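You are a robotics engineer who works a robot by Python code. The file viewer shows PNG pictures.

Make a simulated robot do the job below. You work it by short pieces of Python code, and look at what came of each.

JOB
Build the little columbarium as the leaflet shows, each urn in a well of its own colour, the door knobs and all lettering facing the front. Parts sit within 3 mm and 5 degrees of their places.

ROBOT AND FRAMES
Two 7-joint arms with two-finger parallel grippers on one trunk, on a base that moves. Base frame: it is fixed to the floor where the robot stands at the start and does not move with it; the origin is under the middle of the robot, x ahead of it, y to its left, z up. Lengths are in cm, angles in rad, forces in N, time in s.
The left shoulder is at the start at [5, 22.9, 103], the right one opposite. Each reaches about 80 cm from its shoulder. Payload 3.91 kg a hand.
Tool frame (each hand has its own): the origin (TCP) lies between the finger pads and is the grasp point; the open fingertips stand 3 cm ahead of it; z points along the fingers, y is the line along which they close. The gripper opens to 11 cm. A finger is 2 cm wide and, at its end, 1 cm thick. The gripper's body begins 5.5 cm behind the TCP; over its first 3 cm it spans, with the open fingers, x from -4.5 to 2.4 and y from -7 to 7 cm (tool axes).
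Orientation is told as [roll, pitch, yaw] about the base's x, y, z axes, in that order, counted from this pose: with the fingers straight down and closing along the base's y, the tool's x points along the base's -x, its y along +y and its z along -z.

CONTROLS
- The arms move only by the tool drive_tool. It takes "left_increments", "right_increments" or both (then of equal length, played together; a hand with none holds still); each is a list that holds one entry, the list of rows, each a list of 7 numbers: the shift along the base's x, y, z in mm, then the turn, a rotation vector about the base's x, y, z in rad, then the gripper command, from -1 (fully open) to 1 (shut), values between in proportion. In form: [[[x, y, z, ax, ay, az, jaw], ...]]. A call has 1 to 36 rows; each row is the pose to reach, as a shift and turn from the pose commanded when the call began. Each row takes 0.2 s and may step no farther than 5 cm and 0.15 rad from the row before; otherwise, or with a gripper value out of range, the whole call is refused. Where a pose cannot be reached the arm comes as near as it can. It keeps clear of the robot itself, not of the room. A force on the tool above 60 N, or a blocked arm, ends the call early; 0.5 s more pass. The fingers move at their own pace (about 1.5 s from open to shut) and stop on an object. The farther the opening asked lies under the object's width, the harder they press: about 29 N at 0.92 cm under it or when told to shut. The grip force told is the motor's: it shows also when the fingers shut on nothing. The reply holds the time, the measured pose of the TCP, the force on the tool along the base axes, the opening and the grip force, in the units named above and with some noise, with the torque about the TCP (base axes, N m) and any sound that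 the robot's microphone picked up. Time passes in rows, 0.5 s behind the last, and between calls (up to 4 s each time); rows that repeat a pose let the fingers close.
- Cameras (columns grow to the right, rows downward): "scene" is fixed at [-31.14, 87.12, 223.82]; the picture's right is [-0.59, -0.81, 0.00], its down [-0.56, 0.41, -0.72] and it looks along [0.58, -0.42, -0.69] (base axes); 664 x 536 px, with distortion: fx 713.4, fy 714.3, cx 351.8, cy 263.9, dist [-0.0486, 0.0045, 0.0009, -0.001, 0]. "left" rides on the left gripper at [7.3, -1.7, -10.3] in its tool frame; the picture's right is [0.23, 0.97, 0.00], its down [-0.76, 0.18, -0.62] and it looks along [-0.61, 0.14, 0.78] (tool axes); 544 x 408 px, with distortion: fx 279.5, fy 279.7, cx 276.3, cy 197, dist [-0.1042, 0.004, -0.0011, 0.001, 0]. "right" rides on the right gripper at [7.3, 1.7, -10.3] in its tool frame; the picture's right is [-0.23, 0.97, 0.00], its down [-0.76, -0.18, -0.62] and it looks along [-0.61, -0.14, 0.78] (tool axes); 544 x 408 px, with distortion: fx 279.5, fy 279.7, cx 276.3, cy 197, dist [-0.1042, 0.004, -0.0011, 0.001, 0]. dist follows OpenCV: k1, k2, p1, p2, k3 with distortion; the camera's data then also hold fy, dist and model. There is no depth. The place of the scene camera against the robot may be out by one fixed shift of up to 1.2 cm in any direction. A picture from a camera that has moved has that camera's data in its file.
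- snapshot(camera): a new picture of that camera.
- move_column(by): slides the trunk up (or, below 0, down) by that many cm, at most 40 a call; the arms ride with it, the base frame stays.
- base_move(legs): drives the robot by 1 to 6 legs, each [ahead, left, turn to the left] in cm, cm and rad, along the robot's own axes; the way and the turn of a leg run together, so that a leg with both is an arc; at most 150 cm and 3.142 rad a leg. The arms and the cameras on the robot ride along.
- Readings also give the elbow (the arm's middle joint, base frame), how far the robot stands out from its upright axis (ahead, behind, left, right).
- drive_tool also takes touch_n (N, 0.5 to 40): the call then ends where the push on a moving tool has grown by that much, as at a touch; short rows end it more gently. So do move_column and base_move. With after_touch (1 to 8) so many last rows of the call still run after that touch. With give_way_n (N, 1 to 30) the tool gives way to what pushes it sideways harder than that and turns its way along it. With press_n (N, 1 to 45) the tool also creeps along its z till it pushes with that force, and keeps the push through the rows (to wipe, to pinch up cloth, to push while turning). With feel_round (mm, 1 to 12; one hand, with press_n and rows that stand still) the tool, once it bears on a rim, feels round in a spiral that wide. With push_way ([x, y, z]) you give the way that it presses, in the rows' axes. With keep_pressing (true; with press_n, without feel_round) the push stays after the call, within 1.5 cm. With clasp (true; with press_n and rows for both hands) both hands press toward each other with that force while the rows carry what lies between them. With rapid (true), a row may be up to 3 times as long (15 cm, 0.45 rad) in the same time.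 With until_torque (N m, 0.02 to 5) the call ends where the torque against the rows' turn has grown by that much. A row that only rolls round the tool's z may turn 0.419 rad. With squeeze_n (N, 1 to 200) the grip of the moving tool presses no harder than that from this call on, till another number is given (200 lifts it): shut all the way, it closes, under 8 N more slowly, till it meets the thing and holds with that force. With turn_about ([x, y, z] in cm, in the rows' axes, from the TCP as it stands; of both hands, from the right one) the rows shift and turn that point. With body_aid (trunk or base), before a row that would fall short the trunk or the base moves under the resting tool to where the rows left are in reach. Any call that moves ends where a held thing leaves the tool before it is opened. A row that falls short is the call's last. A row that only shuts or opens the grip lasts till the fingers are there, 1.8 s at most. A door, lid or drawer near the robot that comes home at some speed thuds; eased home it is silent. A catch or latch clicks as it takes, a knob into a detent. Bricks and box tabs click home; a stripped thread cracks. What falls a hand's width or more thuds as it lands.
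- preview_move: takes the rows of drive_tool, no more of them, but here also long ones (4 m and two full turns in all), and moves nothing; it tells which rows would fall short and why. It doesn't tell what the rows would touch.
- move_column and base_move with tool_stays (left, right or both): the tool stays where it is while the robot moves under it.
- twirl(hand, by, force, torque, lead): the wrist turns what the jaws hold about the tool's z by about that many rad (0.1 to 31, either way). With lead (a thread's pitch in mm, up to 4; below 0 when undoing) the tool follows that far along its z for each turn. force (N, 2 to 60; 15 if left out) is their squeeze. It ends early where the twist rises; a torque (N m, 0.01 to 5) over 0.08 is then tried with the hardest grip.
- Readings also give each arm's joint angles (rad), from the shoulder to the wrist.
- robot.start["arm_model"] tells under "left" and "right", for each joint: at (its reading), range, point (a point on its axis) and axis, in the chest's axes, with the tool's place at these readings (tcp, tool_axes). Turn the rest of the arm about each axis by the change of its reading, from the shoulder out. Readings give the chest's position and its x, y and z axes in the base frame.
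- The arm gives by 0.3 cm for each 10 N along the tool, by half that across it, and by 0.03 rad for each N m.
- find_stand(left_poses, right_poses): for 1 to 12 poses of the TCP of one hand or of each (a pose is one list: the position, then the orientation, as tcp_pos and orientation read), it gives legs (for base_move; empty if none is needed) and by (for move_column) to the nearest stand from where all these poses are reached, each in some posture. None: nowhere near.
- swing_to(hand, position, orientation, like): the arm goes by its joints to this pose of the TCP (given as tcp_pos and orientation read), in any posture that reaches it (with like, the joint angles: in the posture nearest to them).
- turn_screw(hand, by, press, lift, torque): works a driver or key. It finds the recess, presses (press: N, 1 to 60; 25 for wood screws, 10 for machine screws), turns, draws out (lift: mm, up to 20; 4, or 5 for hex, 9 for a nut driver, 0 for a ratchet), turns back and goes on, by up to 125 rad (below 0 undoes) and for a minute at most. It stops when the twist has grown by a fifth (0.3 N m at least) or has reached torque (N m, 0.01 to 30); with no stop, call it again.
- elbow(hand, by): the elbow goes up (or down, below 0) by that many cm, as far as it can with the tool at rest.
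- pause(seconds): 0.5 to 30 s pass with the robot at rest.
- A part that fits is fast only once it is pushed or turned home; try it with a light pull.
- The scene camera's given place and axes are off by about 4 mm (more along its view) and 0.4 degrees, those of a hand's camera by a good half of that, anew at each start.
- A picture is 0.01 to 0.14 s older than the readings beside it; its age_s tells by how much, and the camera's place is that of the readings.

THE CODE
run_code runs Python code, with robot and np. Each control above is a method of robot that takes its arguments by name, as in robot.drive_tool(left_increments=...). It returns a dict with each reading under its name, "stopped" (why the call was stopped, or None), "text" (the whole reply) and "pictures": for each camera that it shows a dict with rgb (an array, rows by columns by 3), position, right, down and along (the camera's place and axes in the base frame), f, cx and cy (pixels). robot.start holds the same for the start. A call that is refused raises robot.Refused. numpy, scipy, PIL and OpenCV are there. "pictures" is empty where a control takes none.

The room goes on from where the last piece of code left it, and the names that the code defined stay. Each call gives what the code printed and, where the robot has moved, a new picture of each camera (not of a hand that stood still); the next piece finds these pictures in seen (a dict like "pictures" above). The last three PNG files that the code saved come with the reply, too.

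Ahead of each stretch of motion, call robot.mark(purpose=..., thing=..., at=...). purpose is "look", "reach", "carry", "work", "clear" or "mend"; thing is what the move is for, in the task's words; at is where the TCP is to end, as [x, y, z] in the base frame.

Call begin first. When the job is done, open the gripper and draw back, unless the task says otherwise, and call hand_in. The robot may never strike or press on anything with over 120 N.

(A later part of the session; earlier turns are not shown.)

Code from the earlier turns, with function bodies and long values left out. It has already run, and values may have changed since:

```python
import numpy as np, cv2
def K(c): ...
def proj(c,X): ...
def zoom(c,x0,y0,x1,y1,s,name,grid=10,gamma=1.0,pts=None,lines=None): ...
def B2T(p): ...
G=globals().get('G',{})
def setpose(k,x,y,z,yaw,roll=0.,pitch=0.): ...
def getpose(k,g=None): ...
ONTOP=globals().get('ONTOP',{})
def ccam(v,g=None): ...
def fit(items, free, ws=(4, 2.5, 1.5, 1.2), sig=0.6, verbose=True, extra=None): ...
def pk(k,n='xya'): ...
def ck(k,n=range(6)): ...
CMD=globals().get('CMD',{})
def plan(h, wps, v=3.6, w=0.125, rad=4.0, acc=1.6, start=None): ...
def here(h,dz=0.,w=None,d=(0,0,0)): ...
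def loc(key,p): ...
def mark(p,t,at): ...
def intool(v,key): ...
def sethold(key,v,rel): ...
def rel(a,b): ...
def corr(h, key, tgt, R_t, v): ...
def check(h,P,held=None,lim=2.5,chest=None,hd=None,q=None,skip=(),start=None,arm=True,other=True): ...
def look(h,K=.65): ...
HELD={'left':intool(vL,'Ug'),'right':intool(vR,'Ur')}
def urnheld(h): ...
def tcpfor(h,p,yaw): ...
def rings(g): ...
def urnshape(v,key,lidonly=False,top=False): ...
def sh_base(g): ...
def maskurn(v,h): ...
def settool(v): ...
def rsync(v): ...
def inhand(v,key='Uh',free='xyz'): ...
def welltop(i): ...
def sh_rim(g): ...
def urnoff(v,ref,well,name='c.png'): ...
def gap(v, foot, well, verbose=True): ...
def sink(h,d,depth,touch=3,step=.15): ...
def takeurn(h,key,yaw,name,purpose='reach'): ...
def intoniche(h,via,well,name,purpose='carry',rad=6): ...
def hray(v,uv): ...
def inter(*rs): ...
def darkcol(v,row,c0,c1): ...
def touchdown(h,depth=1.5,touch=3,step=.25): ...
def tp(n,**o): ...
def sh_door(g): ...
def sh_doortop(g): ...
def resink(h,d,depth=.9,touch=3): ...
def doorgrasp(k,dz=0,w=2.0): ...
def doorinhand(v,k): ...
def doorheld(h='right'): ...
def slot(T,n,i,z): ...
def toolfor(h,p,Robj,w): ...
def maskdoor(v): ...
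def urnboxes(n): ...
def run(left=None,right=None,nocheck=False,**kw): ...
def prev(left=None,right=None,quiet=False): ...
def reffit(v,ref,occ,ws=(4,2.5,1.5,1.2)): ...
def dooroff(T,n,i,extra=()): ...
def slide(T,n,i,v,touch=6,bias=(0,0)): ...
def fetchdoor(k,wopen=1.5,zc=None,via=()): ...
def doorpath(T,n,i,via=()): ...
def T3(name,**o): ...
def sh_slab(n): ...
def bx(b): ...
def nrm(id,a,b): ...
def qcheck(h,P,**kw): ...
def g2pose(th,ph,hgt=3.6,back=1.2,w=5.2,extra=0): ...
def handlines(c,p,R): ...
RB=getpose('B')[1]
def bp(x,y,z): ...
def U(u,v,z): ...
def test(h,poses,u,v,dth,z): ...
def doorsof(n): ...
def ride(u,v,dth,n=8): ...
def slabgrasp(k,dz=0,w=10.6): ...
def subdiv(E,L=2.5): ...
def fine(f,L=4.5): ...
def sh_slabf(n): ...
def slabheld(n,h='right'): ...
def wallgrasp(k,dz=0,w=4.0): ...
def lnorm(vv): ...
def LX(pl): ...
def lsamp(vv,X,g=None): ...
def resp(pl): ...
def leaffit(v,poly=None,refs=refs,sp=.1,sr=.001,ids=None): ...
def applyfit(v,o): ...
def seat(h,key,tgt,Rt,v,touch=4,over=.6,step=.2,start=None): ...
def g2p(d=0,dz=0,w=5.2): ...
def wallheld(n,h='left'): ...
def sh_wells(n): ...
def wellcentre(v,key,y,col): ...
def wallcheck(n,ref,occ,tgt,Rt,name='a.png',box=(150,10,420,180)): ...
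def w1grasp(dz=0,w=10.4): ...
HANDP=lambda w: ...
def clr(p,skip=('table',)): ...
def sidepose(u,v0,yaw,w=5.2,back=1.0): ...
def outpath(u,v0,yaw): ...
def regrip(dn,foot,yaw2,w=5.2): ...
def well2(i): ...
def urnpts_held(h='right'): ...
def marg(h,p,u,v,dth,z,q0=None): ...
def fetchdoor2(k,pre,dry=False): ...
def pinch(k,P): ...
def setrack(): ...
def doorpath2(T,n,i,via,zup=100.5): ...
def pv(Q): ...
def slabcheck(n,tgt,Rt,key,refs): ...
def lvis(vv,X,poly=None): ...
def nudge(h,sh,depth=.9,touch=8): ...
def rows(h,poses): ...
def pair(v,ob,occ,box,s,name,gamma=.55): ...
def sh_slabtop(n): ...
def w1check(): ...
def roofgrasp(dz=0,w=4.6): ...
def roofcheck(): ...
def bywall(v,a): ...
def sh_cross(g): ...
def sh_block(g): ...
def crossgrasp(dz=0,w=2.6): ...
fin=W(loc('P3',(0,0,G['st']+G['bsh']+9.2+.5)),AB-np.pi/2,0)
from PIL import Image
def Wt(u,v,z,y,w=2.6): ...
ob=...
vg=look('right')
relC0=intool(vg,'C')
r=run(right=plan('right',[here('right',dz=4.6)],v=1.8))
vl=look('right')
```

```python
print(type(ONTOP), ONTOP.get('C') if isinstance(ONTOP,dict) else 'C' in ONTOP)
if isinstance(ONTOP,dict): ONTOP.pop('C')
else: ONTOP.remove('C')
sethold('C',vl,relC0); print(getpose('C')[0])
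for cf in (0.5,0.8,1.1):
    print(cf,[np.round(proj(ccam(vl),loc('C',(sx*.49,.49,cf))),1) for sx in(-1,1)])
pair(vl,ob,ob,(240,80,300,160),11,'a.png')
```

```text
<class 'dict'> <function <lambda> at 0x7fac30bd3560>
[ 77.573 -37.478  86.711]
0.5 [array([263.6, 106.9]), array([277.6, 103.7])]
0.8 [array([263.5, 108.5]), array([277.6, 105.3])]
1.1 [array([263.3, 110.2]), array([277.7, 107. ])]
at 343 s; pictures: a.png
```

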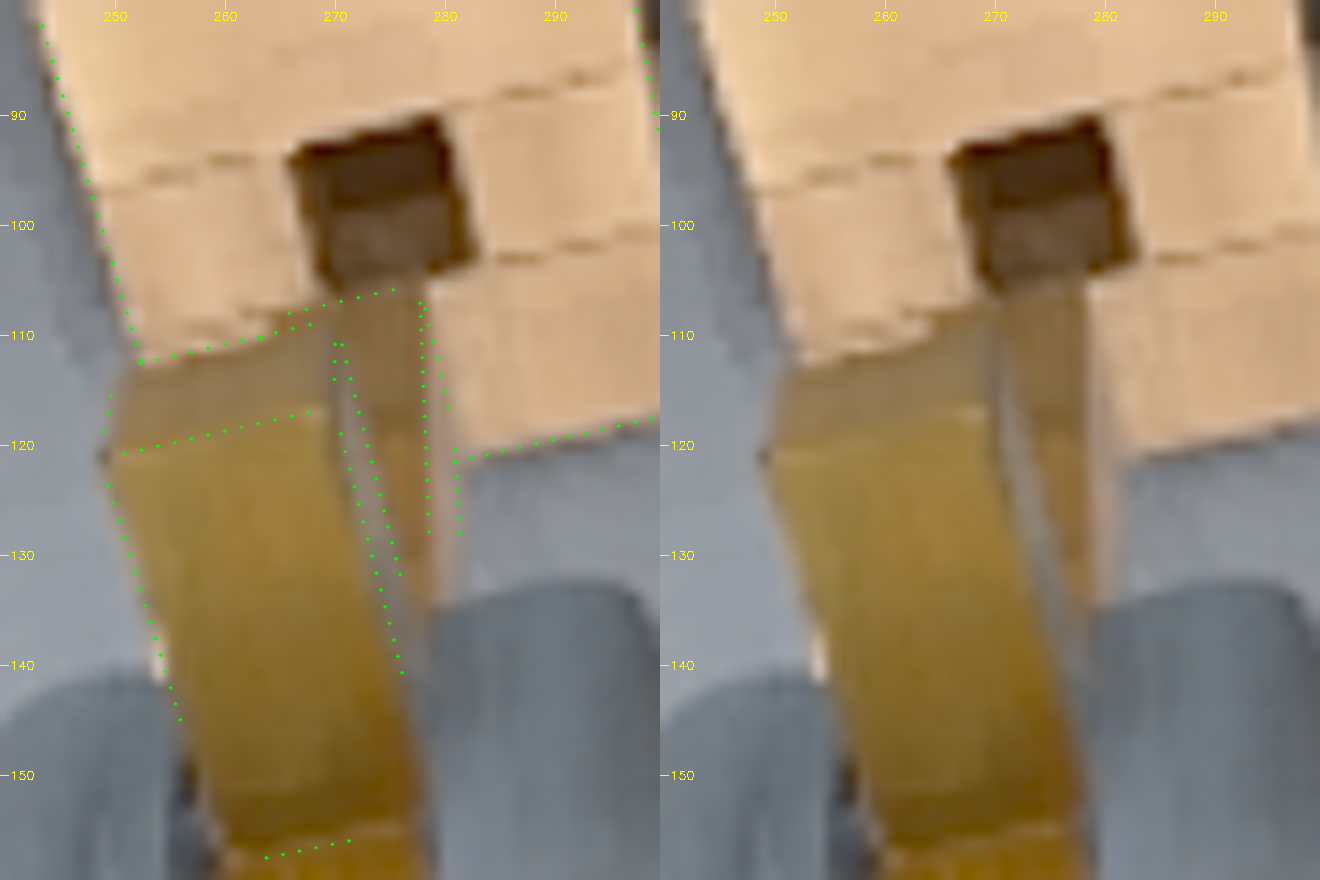

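```python
G['cf']=.65
fit([(vl,[('cross','C')],ob)],pk('C','xy')+['cf'],ws=(2,1.5,1.2))
relC=intool(vl,'C'); HELD['right']=relC; print(relC[0],G['cf'])
pair(vl,ob,ob,(240,80,300,160),11,'a.png')
tP,RP=getpose('P3'); seatC=loc('P3',(0,0,G['st']-G['cf'])); print('seat',seatC)
hov=toolfor('right',seatC+[0,0,G['bsh']+.7],RB if RB.shape==(3,3) else None,0); print(hov)
P=plan('right',[Wt(22,-30,103,-1.36,0),Wt(21,-12,124,-1.3,0),hov+np.r_[0,0,1.8,0,0,0,0],hov],rad=4)
print(len(P),pv(P))
pts=np.array([[0,0,z] for z in np.arange(0,8.7,.5)]+[[x,0,2.4] for x in(-2.5,2.5)])
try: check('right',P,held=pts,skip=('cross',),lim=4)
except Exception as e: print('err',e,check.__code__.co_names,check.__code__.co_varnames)
print(np.round([B2T(p[:3]) for p in P],1))
```

```text
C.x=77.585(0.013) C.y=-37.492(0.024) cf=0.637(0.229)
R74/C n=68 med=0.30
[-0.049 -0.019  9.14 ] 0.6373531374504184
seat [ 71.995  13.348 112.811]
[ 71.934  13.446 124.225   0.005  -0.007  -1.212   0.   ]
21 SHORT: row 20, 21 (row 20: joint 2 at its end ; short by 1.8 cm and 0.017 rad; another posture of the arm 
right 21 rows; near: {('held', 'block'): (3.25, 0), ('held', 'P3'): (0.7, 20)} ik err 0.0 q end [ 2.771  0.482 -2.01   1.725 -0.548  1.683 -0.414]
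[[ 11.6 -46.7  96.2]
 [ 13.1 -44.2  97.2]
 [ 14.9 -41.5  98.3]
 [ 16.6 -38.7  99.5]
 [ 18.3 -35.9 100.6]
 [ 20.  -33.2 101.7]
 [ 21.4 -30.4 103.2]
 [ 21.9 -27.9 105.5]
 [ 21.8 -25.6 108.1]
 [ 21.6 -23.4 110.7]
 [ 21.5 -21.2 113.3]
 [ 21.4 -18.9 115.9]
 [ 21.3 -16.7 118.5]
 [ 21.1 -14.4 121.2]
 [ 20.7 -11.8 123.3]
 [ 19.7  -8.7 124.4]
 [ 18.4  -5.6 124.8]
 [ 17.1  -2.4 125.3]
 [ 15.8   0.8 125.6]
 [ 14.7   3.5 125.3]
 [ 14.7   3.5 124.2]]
at 343 s; pictures: scene, a.png
```

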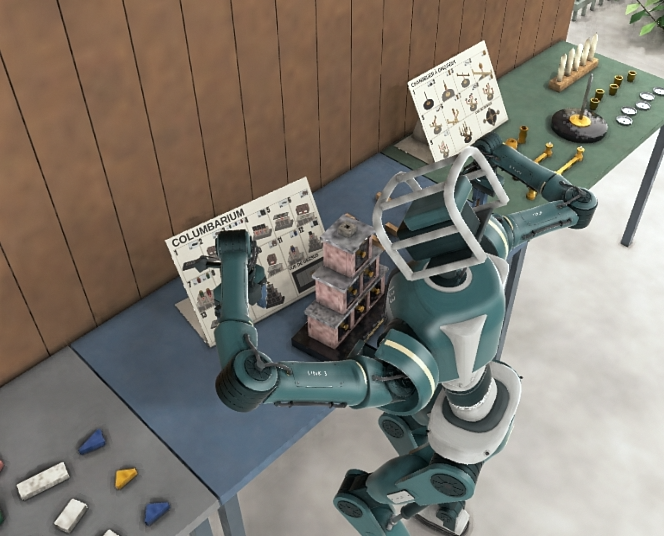

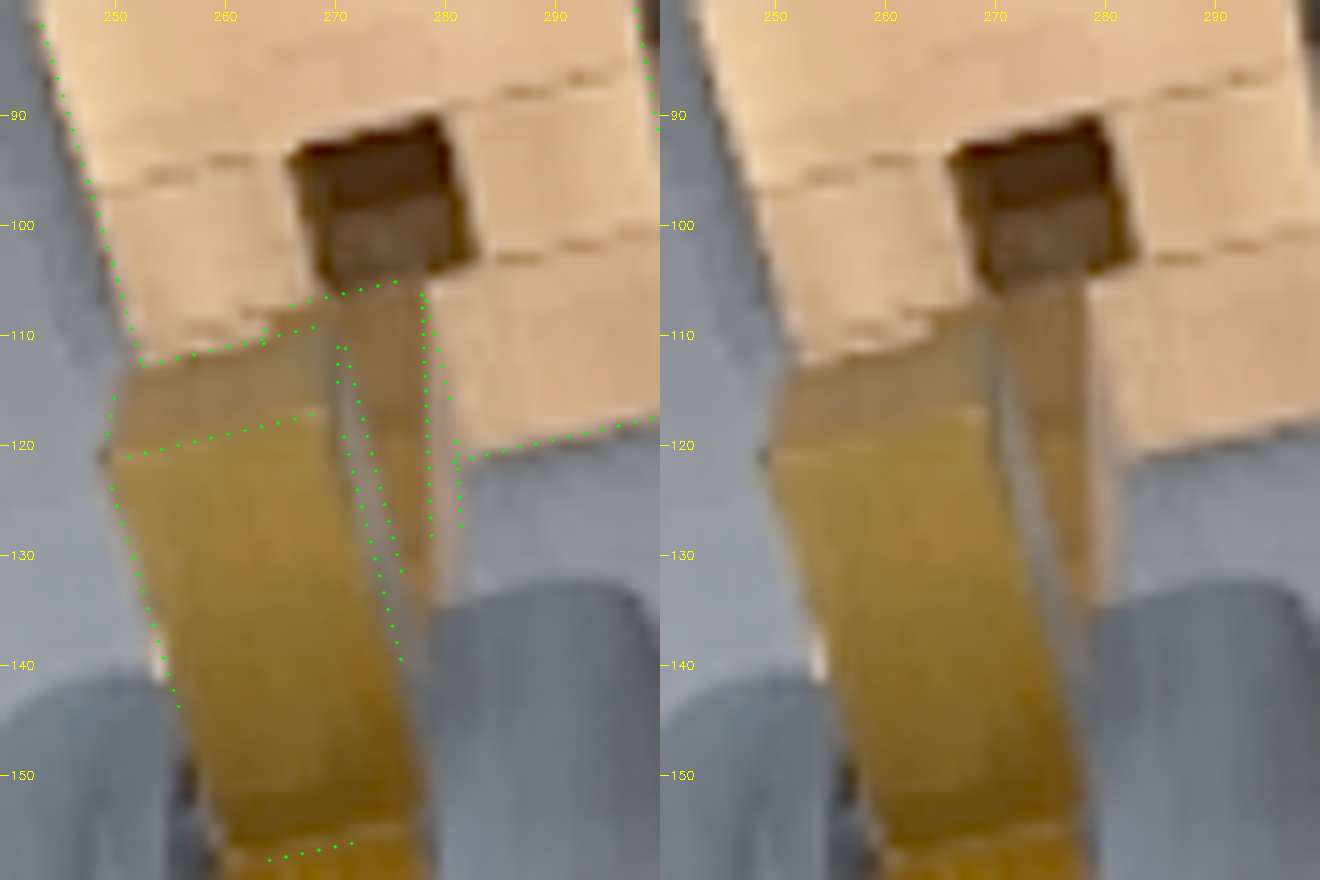

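```python
hv=hov+np.r_[0,0,1.5,0,0,0,0]
tail=[hov+np.r_[0,0,-2.8,0,0,0,0],hov+np.r_[0,0,2,0,0,0,0]]
cand={'b2':[Wt(27,-40,98.5,-1.36,0),Wt(27,-25,107,-1.3,0),Wt(20,-9,124,-1.3,0)],
'b3':[Wt(24,-32,99,-1.36,0),Wt(25,-18,110,-1.3,0),Wt(20,-8,124.5,-1.3,0)],
'b4':[Wt(22,-30,99,-1.36,0),Wt(22,-16,108,-1.3,0),Wt(20,-8,124.5,-1.3,0)],
'b5':[Wt(24,-30,100,-1.36,0),Wt(22,-9,123,-1.3,0)],
'b6':[Wt(28,-30,101,-1.36,0),Wt(24,-9,123.5,-1.3,0)],
'b7':[Wt(20,-26,99,-1.36,0),Wt(18,-8,123.5,-1.3,0)],
}
PP={}
for k,Q in cand.items():
    P=plan('right',Q+[hv,hov],rad=4); PP[k]=P
    print(k,len(P),pv(np.r_[P,tail])); check('right',P,held=pts,skip=('cross','block'),lim=5)
```

```text
b2 22 every row is in reach
right 22 rows; near: {('held', 'P3'): (0.7, 21), ('held', 'T3'): (4.2, 19)} ik err 0.0 q end [ 2.484  0.547 -1.638  1.725 -0.727  1.841 -0.197]
b3 21 every row is in reach
right 21 rows; near: {('held', 'rack'): (4.3, 3), ('held', 'P3'): (0.7, 20), ('held', 'T3'): (4.34, 20)} ik err 0.0 q end [ 2.463  0.548 -1.61   1.725 -0.739  1.854 -0.183]
b4 21 every row is in reach
right 21 rows; near: {('held', 'rack'): (3.96, 3), ('held', 'P3'): (0.7, 20), ('held', 'T3'): (4.34, 18)} ik err 0.0 q end [ 2.448  0.548 -1.591  1.725 -0.747  1.863 -0.173]
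b5 21 every row is in reach
right 21 rows; near: {('held', 'rack'): (4.4, 3), ('held', 'P3'): (0.7, 20), ('held', 'T3'): (3.81, 18)} ik err 0.0 q end [ 2.449  0.548 -1.593  1.725 -0.746  1.862 -0.174]
b6 22 every row is in reach
right 22 rows; near: {('held', 'P3'): (0.7, 21), ('held', 'T3'): (4.02, 19)} ik err 0.0 q end [ 2.472  0.547 -1.622  1.725 -0.734  1.848 -0.189]
b7 20 every row is in reach
right 20 rows; near: {('held', 'rack'): (3.73, 2), ('held', 'P3'): (0.7, 19), ('held', 'T3'): (3.91, 17)} ik err 0.0 q end [ 2.415  0.548 -1.549  1.725 -0.764  1.883 -0.151]
at 343 s; pictures: scene
```

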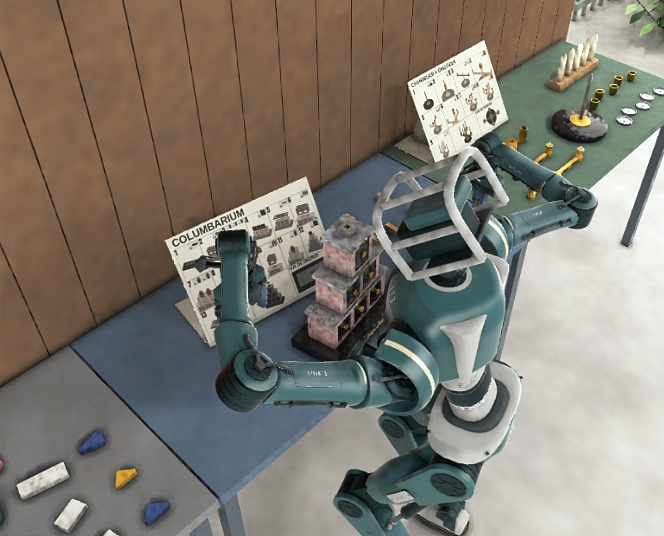

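```python
P=PP['b5']; print(np.round([B2T(p[:3]) for p in P[-7:]],1))
mark('carry','cross',hov[:3]-[0,0,G['bsh']+.7])
r=run(right=P); print(r['stopped'])
vh=look('right'); settool(vh); sethold('C',vh,relC)
ob2=[('cross','C'),('s1','P3')]
pair(vh,ob2,ob2,(170,10,380,210),4,'a.png')
```

```text
[[ 22.2 -11.  120.8]
 [ 21.3  -8.3 122.8]
 [ 19.8  -5.3 123.8]
 [ 18.1  -2.3 124.5]
 [ 16.4   0.7 125.1]
 [ 14.8   3.4 125.2]
 [ 14.7   3.5 124.2]]
t=348.2 right tcp=[71.94, 13.52, 124.03] o=[0.003, -0.009, -1.214] F=[0.1, 0.2, -1.6] T=[0.02, -0.02, -0.01] w=0.96 gf=28.9 q=[2.536, 0.539, -1.703, 1.724, -0.698, 1.81, -0.232] elb=[74.62, -15.01, 134.51] chest=[38.91, 8.93, 112.02]
   meas-cmd [ 0.006  0.074 -0.195 -0.002  0.001 -0.002]
   >> right joints allow a turn about the tool's z of: [3.491, -2.967]
None
R75 sync [ 0.002  0.153 -0.072 -0.001  0.    -0.003]
at 348 s; pictures: scene, right, a.png
```

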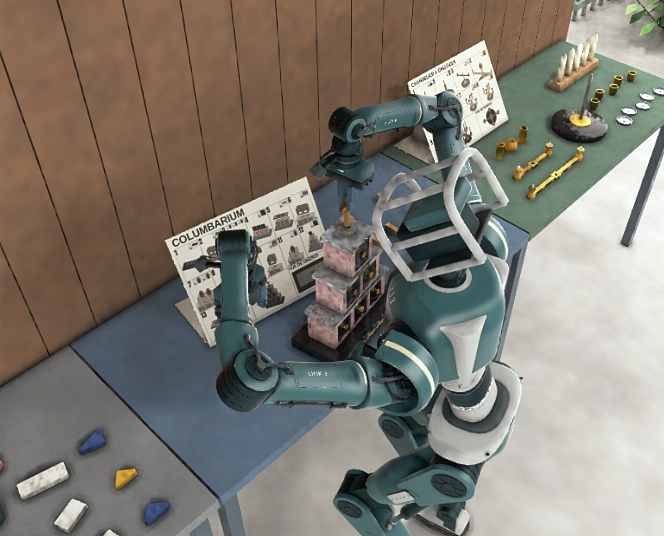

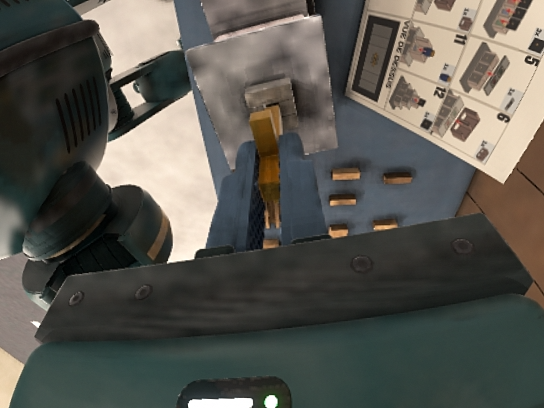

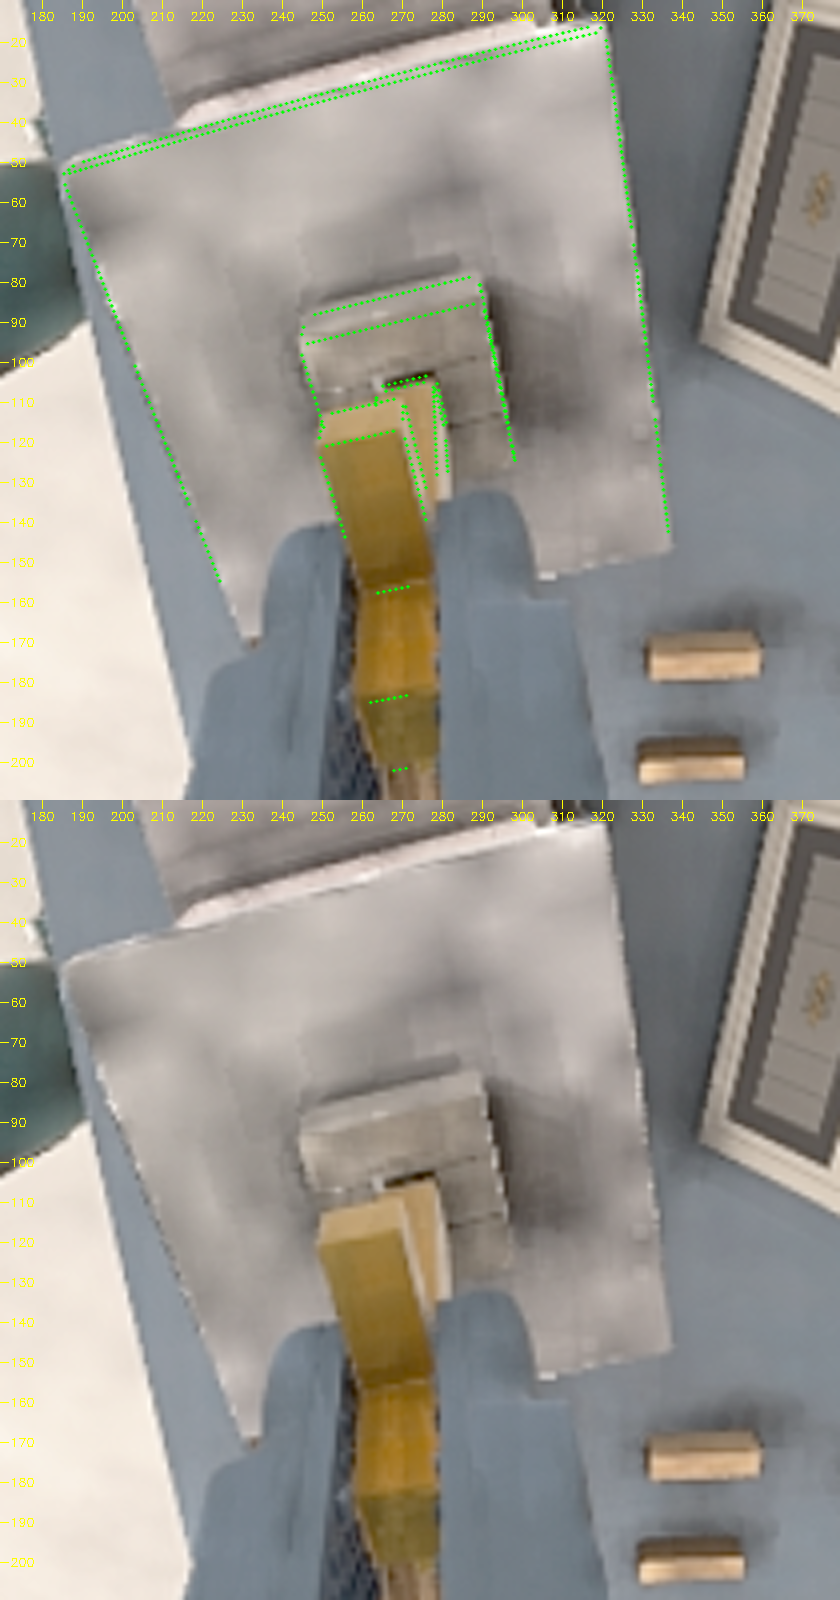

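```python
P3s={k:G[k] for k in pk('P3','xyzarp')}
fit([(vh,[('s1','P3')],ob2)],pk('P3','xyza'),ws=(3,2,1.5,1.2))
print({k:round(G[k]-P3s[k],3) for k in P3s})
C0={k:G[k] for k in pk('C','xy')+['cf']}
fit([(vh,[('cross','C')],ob2)],pk('C','xy')+['cf'],ws=(2,1.5,1.2))
print({k:round(G[k]-C0[k],3) for k in C0})
tP,RP=getpose('P3'); print('foot in roof frame',(loc('C',(0,0,G['cf']))-loc('P3',(0,0,G['st']+G['bsh'])))@RP, rel('C','P3')[1])
pair(vh,ob2,ob2,(238,70,305,145),11,'a.png')
```

```text
P3.x=71.974(0.011) P3.y=13.502(0.012) P3.z=112.550(0.053) P3.a=0.360(0.003)
R75/P3 n=270 med=0.31
{'P3.x': -0.021, 'P3.y': 0.154, 'P3.z': 0.071, 'P3.a': 0.001, 'P3.r': 0.0, 'P3.p': 0.0}
C.x=71.960(0.012) C.y=13.548(0.018) cf=0.618(0.143)
R75/C n=69 med=0.24
{'C.x': -0.015, 'C.y': 0.014, 'cf': -0.019}
foot in roof frame [0.003 0.047 0.523] [ 0.002  0.001 -0.005]
at 348 s; pictures: a.png
```

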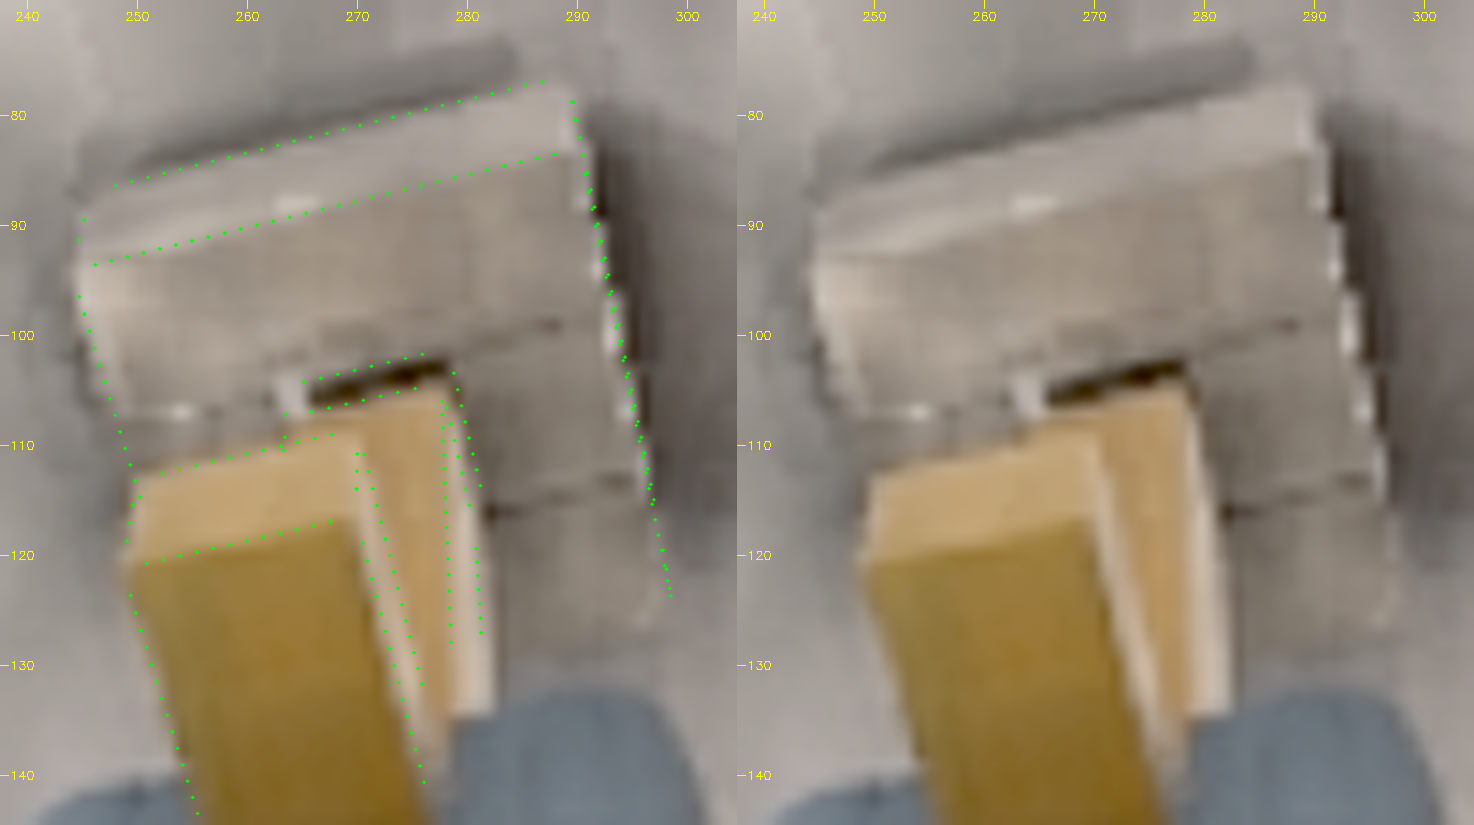

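```python
seatC=loc('P3',(-.02,0,G['st']-G['cf']))
mark('carry','cross',corr('right','C',seatC,RP,vh)[:3])
h=seat('right','C',seatC,RP,vh,touch=4,over=.6,step=.2)
vs=look('right'); settool(vs); sethold('C',vs,intool(vh,'C') if False else relC)
pair(vs,ob2,ob2,(230,70,315,160),9,'a.png')
```

```text
t=351.0 right tcp=[71.87, 13.31, 122.09] o=[0.002, -0.007, -1.205] F=[0.4, 0.5, 0.9] T=[0.01, -0.01, -0.02] w=0.96 gf=29.0 q=[2.512, 0.562, -1.705, 1.791, -0.717, 1.768, -0.216] elb=[74.87, -15.67, 134.03] chest=[38.9, 8.93, 112.01]
   meas-cmd [-0.048 -0.25   0.587  0.001  0.003  0.005]
STOPPED: stopped in row 12 (right hand): the force on the tool changed by as much as was asked; the commanded pose now lies on the row's line, as far along as the tool got
   >> right joints allow a turn about the tool's z of: [3.491, -2.967]
   >> stopped in row 12 (right hand): the force on the tool changed by as much as was asked; the commanded pose now lies on the row's line, as far along as the tool got
now above the seat by 0.16
R76 sync [-0.045 -0.07   0.01  -0.001  0.002  0.004]
at 351 s; pictures: scene, right, a.png
```

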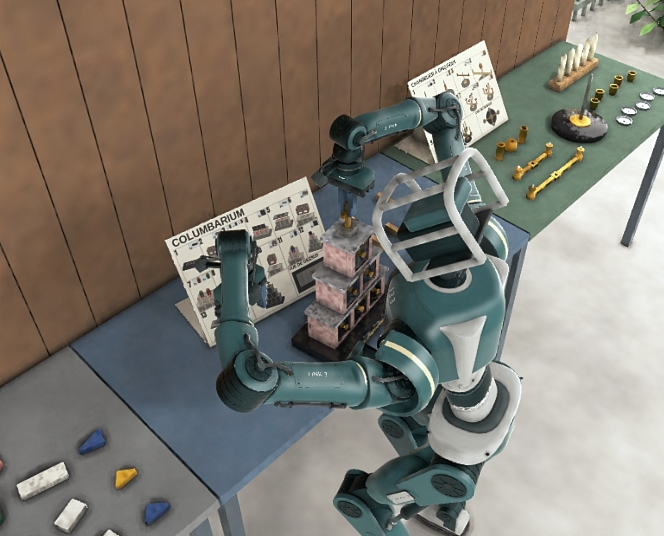

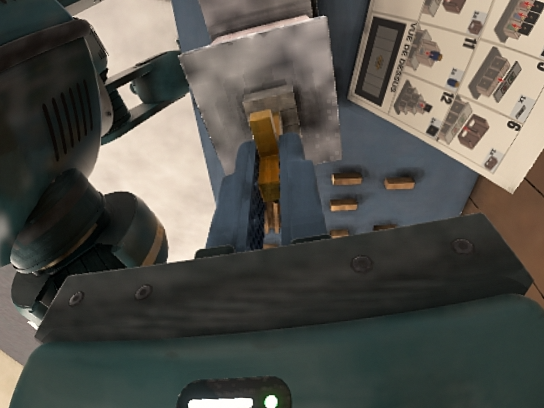

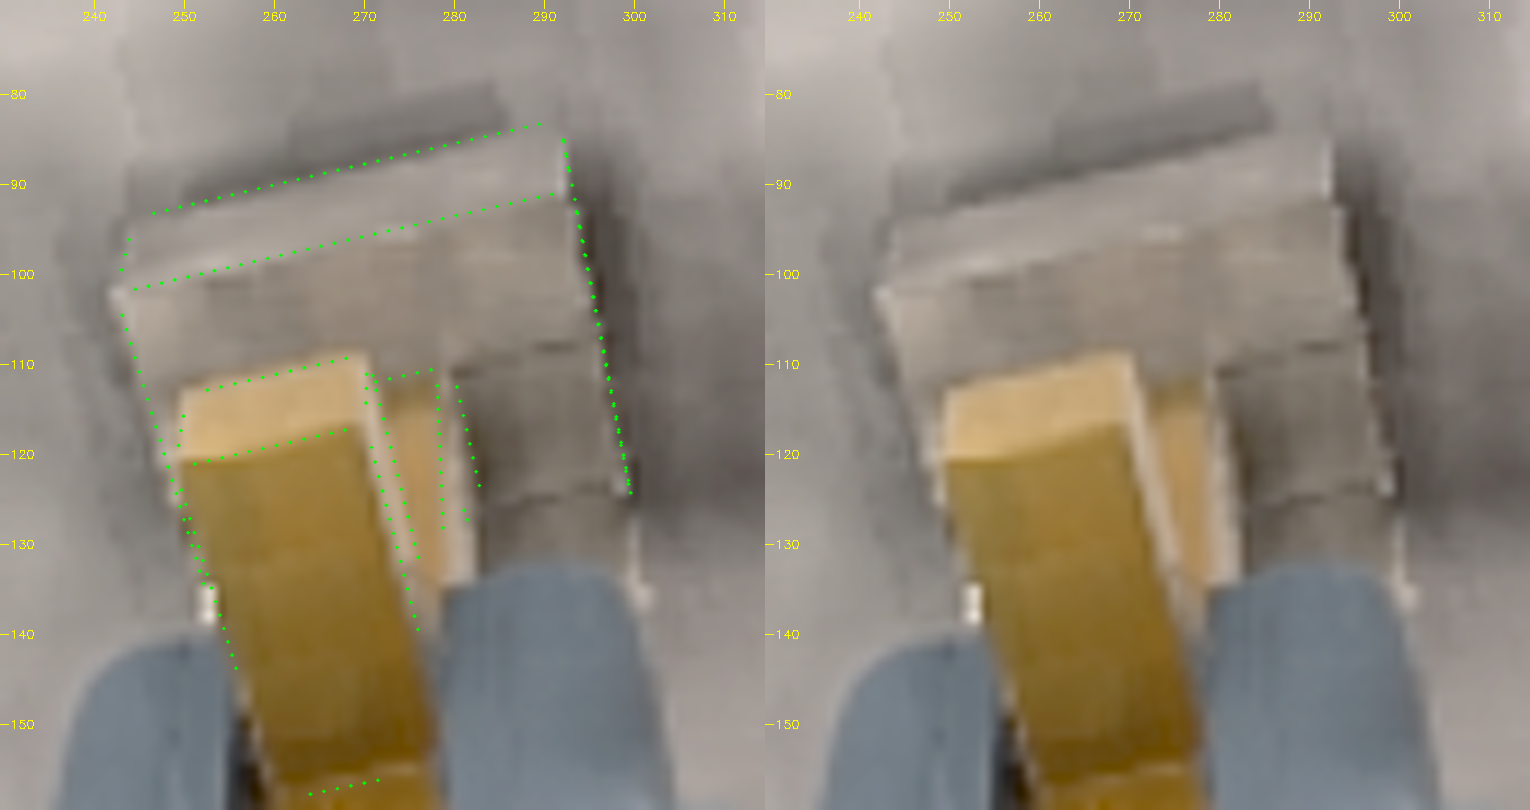

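```python
def meas(v):
    settool(v); sethold('C',v,relC)
    fit([(v,[('s1','P3')],ob2)],pk('P3','xyza'),ws=(3,2,1.5,1.2)); 
    tP,RP=getpose('P3'); print('foot in roof frame',(loc('C',(0,0,G['cf']))-loc('P3',(0,0,G['st'])))@RP, rel('C','P3')[1])
meas(vs)
mark('work','cross',CMD['right'][:3])
r=touchdown('right',depth=.6,touch=9,step=.1)
vs2=look('right'); meas(vs2)
pair(vs2,ob2,ob2,(230,70,315,210),6,'a.png')
```

```text
P3.x=71.963(0.010) P3.y=13.459(0.011) P3.z=112.531(0.043) P3.a=0.365(0.003)
R76/P3 n=286 med=0.26
foot in roof frame [-0.048 -0.044  0.197] [ 0.001  0.    -0.   ]
t=352.8 right tcp=[71.85, 13.29, 122.09] o=[0.007, -0.002, -1.207] F=[-0.1, 1.0, 1.0] T=[0.05, -0.04, -0.01] w=0.96 gf=28.8 q=[2.512, 0.565, -1.702, 1.794, -0.721, 1.766, -0.215] elb=[74.77, -15.95, 133.94] chest=[38.9, 8.93, 112.01]
   meas-cmd [-0.023 -0.199  0.467  0.006 -0.002 -0.001]
STOPPED: stopped in row 6 (right hand): the force on the tool changed by as much as was asked; the commanded pose now lies on the row's line, as far along as the tool got
   >> right joints allow a turn about the tool's z of: [3.491, -2.967]
   >> stopped in row 6 (right hand): the force on the tool changed by as much as was asked; the commanded pose now lies on the row's line, as far along as the tool got
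down -0.0
R77 sync [-0.025 -0.056 -0.015  0.004  0.004 -0.001]
P3.x=71.934(0.009) P3.y=13.418(0.011) P3.z=112.517(0.042) P3.a=0.365(0.003)
R77/P3 n=279 med=0.24
foot in roof frame [-0.037 -0.036  0.204] [ 0.004 -0.002 -0.001]
at 353 s; pictures: scene, a.png
```

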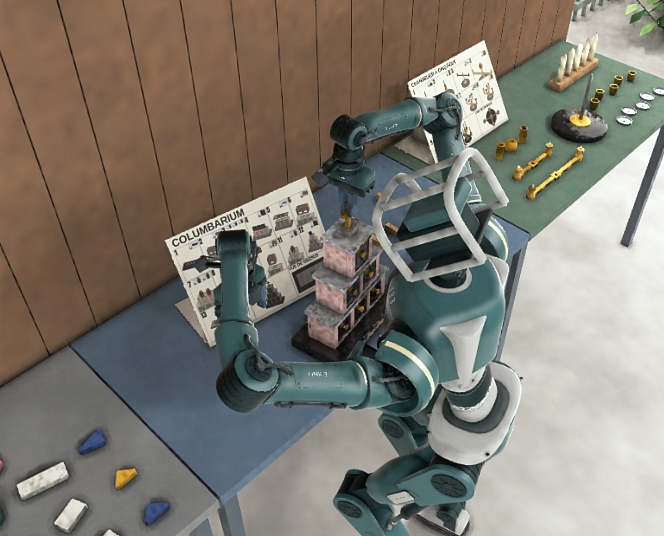

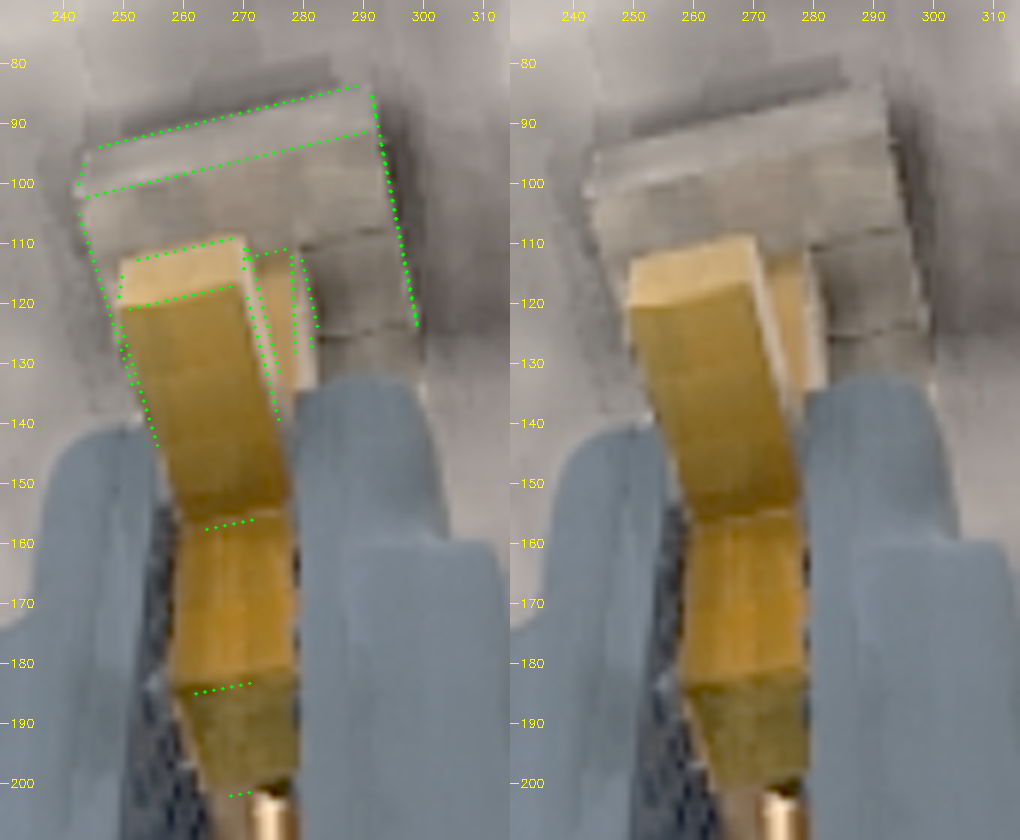

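```python
Cseat=getpose('C')
o=here('right',w=3.0); up=here('right',dz=5.2,w=3.6)
P=np.r_[[o],plan('right',[up],start=o,v=2.0)]
away=[Wt(21,-14,124,-1.3,10.4)]
print(pv(np.r_[P,away]))
mark('clear','cross',up[:3])
r=run(right=P); print(r['stopped'])
vr=look('right'); settool(vr)
pair(vr,ob2,ob2,(200,20,350,175),6,'a.png')
```

```text
every row is in reach
t=354.9 right tcp=[71.93, 13.1, 127.37] o=[0.001, -0.01, -1.207] F=[-0.4, -0.1, -0.3] T=[-0.03, -0.02, 0.0] w=3.58 gf=0.0 q=[2.548, 0.508, -1.656, 1.614, -0.681, 1.908, -0.251] elb=[73.5, -14.49, 135.06] chest=[38.89, 8.93, 112.02]
   meas-cmd [ 0.083 -0.333 -0.038 -0.009  0.003  0.   ]
   >> right joints allow a turn about the tool's z of: [3.491, -2.793]
None
R78 sync [ 0.026 -0.097  0.034 -0.005 -0.008 -0.   ]
at 355 s; pictures: scene, right, a.png
```

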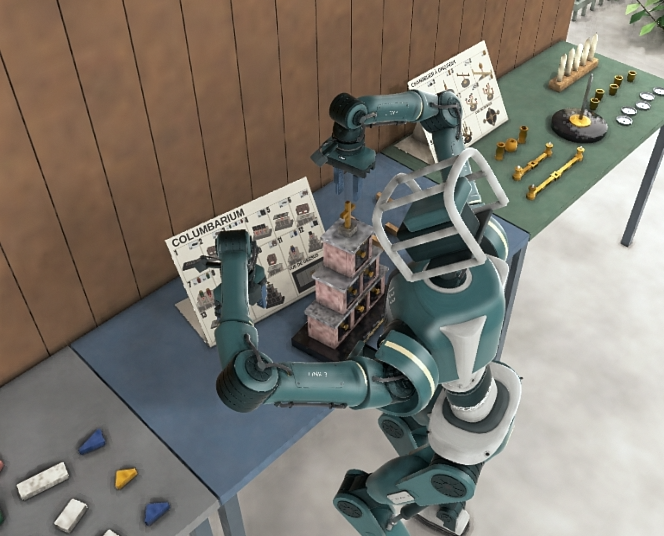

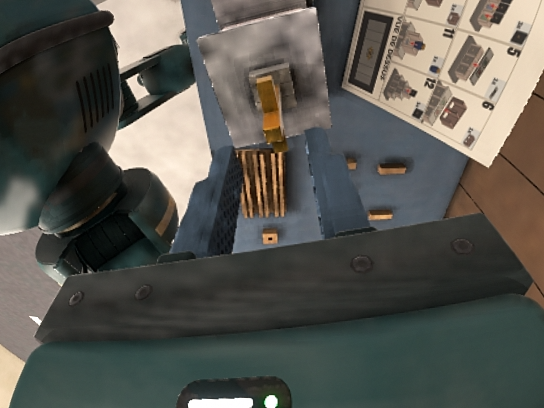

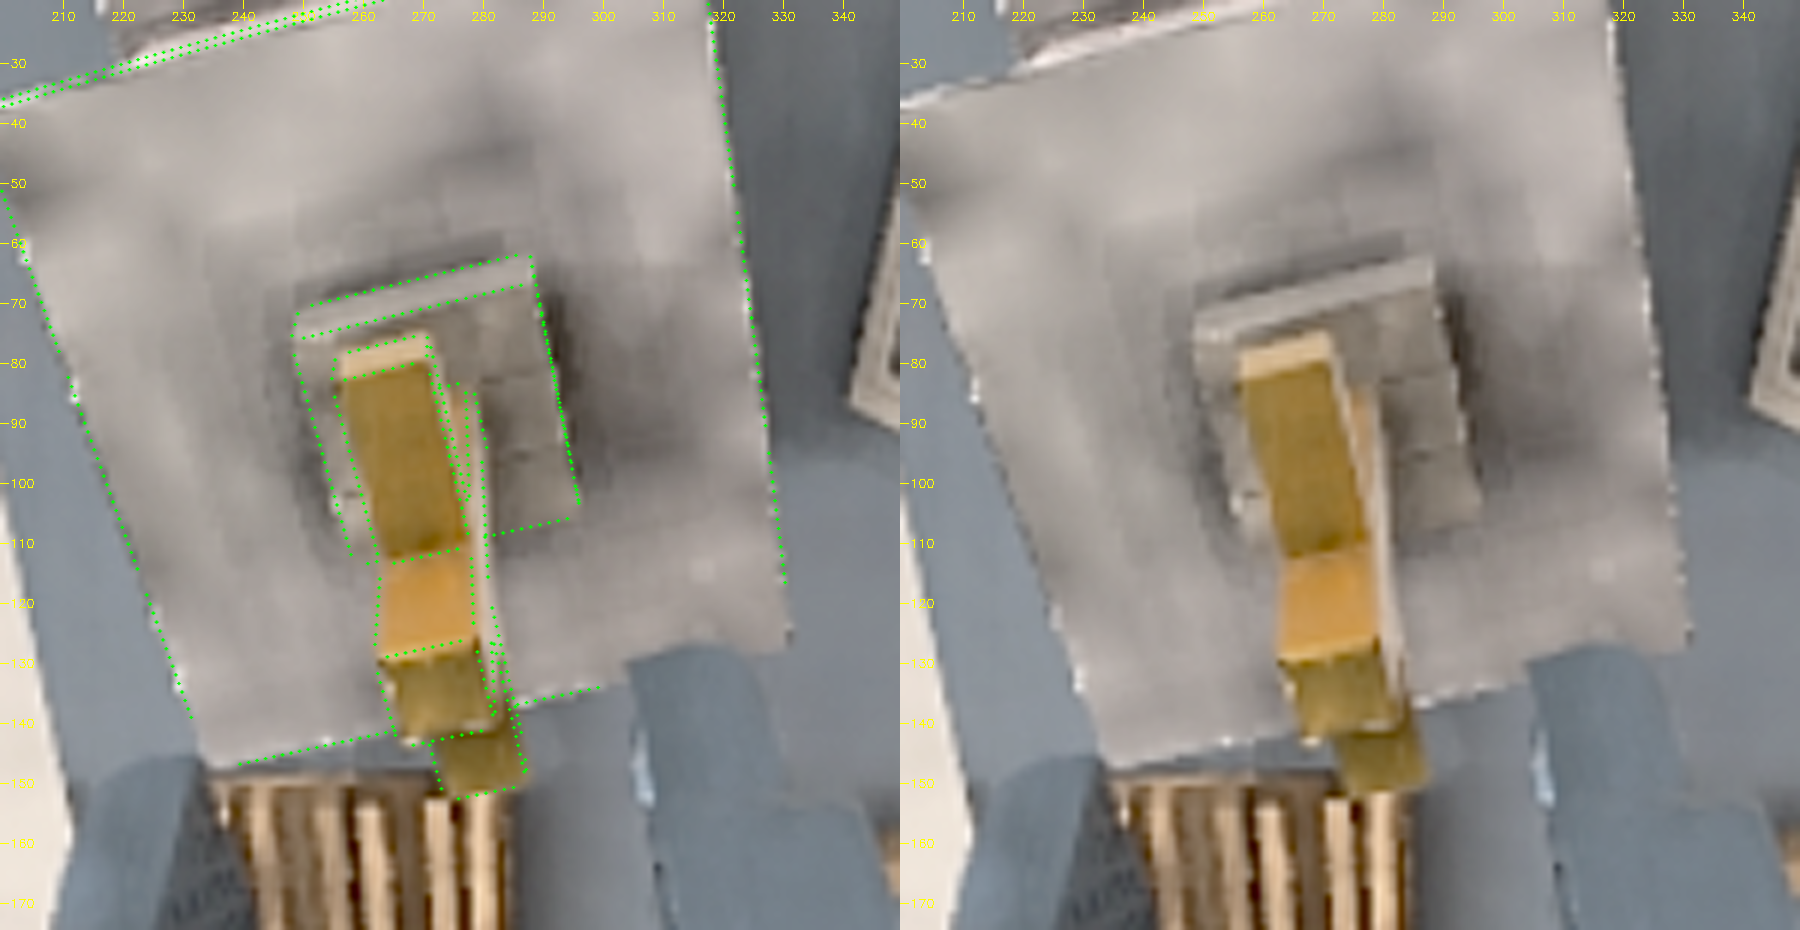

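```python
fit([(vr,[('s1','P3')],ob2)],pk('P3','xyza'),ws=(3,2,1.5,1.2))
fit([(vr,[('cross','C')],ob2)],pk('C','xyza'),ws=(3,2,1.5,1.2))
print('cross in roof frame',rel('C','P3'), 'foot over roof',rel('C','P3')[0][2]+G['cf']-G['st'])
P=plan('right',[Wt(17.5,-5,127.4,-1.2,6),Wt(21,-18,121,-1.2,10.4)])
print(len(P),pv(P)); check('right',P,lim=6)
print(np.round([np.r_[B2T(p[:3]),p[6]] for p in P],1))
```

```text
P3.x=71.942(0.012) P3.y=13.398(0.014) P3.z=112.534(0.058) P3.a=0.365(0.004)
R78/P3 n=264 med=0.28
C.x=71.944(0.016) C.y=13.381(0.067) C.z=112.996(0.174) C.a=0.361(0.010)
R78/C n=107 med=0.32
cross in roof frame (array([-0.005, -0.017,  0.463]), array([ 0.004, -0.002, -0.004])) foot over roof 0.11110235548012537
9 every row is in reach
right 9 rows; near: {} ik err 0.0 q end [ 2.818  1.11  -2.119  1.847 -0.908  2.007 -0.741]
[[ 15.    2.5 127.4   3.9]
 [ 15.9  -0.2 127.4   4.6]
 [ 16.9  -3.2 127.3   5.5]
 [ 17.8  -6.2 126.6   6.4]
 [ 18.6  -9.1 125.4   7.4]
 [ 19.3 -11.9 124.    8.3]
 [ 20.1 -14.7 122.6   9.3]
 [ 20.8 -17.1 121.4  10.1]
 [ 21.  -18.  121.   10.4]]
at 355 s; pictures: scene
```

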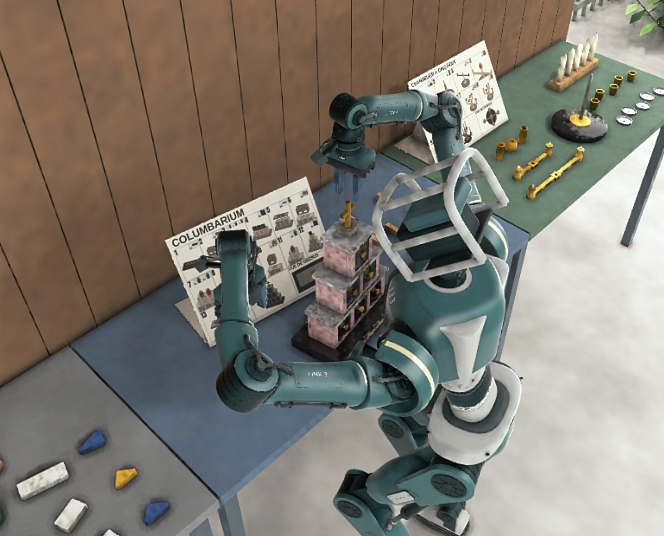

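```python
mark('clear','cross',P[-1][:3])
r=run(right=P); print(r['stopped'],r['right_grip_width'],r['left_grip_width'])
S=[robot.snapshot(camera='scene')['pictures']['scene']['rgb'].astype(float) for _ in range(6)]
s=np.mean(S,0).astype(np.uint8); zoom(s,275,185,400,375,6,'a.png',grid=0,gamma=.7)
l=robot.snapshot(camera='left')['pictures']['left']['rgb']; Image.fromarray(l).resize((1088,816),Image.LANCZOS).save('b.png')
```

```text
t=357.1 right tcp=[82.03, -6.83, 120.95] o=[0.001, 0.005, -1.2] F=[-0.2, 1.5, -0.4] T=[0.02, 0.01, -0.02] w=10.42 gf=0.0 q=[2.796, 1.119, -2.091, 1.848, -0.913, 2.011, -0.738] elb=[71.0, -30.98, 125.51] chest=[38.89, 8.93, 111.97]
   meas-cmd [ 0.005 -0.252 -0.05   0.005  0.001 -0.   ]
   >> right joints allow a turn about the tool's z of: [3.665, -2.269]
None 10.42 10.37
at 357 s; pictures: scene, right, a.png, b.png
```

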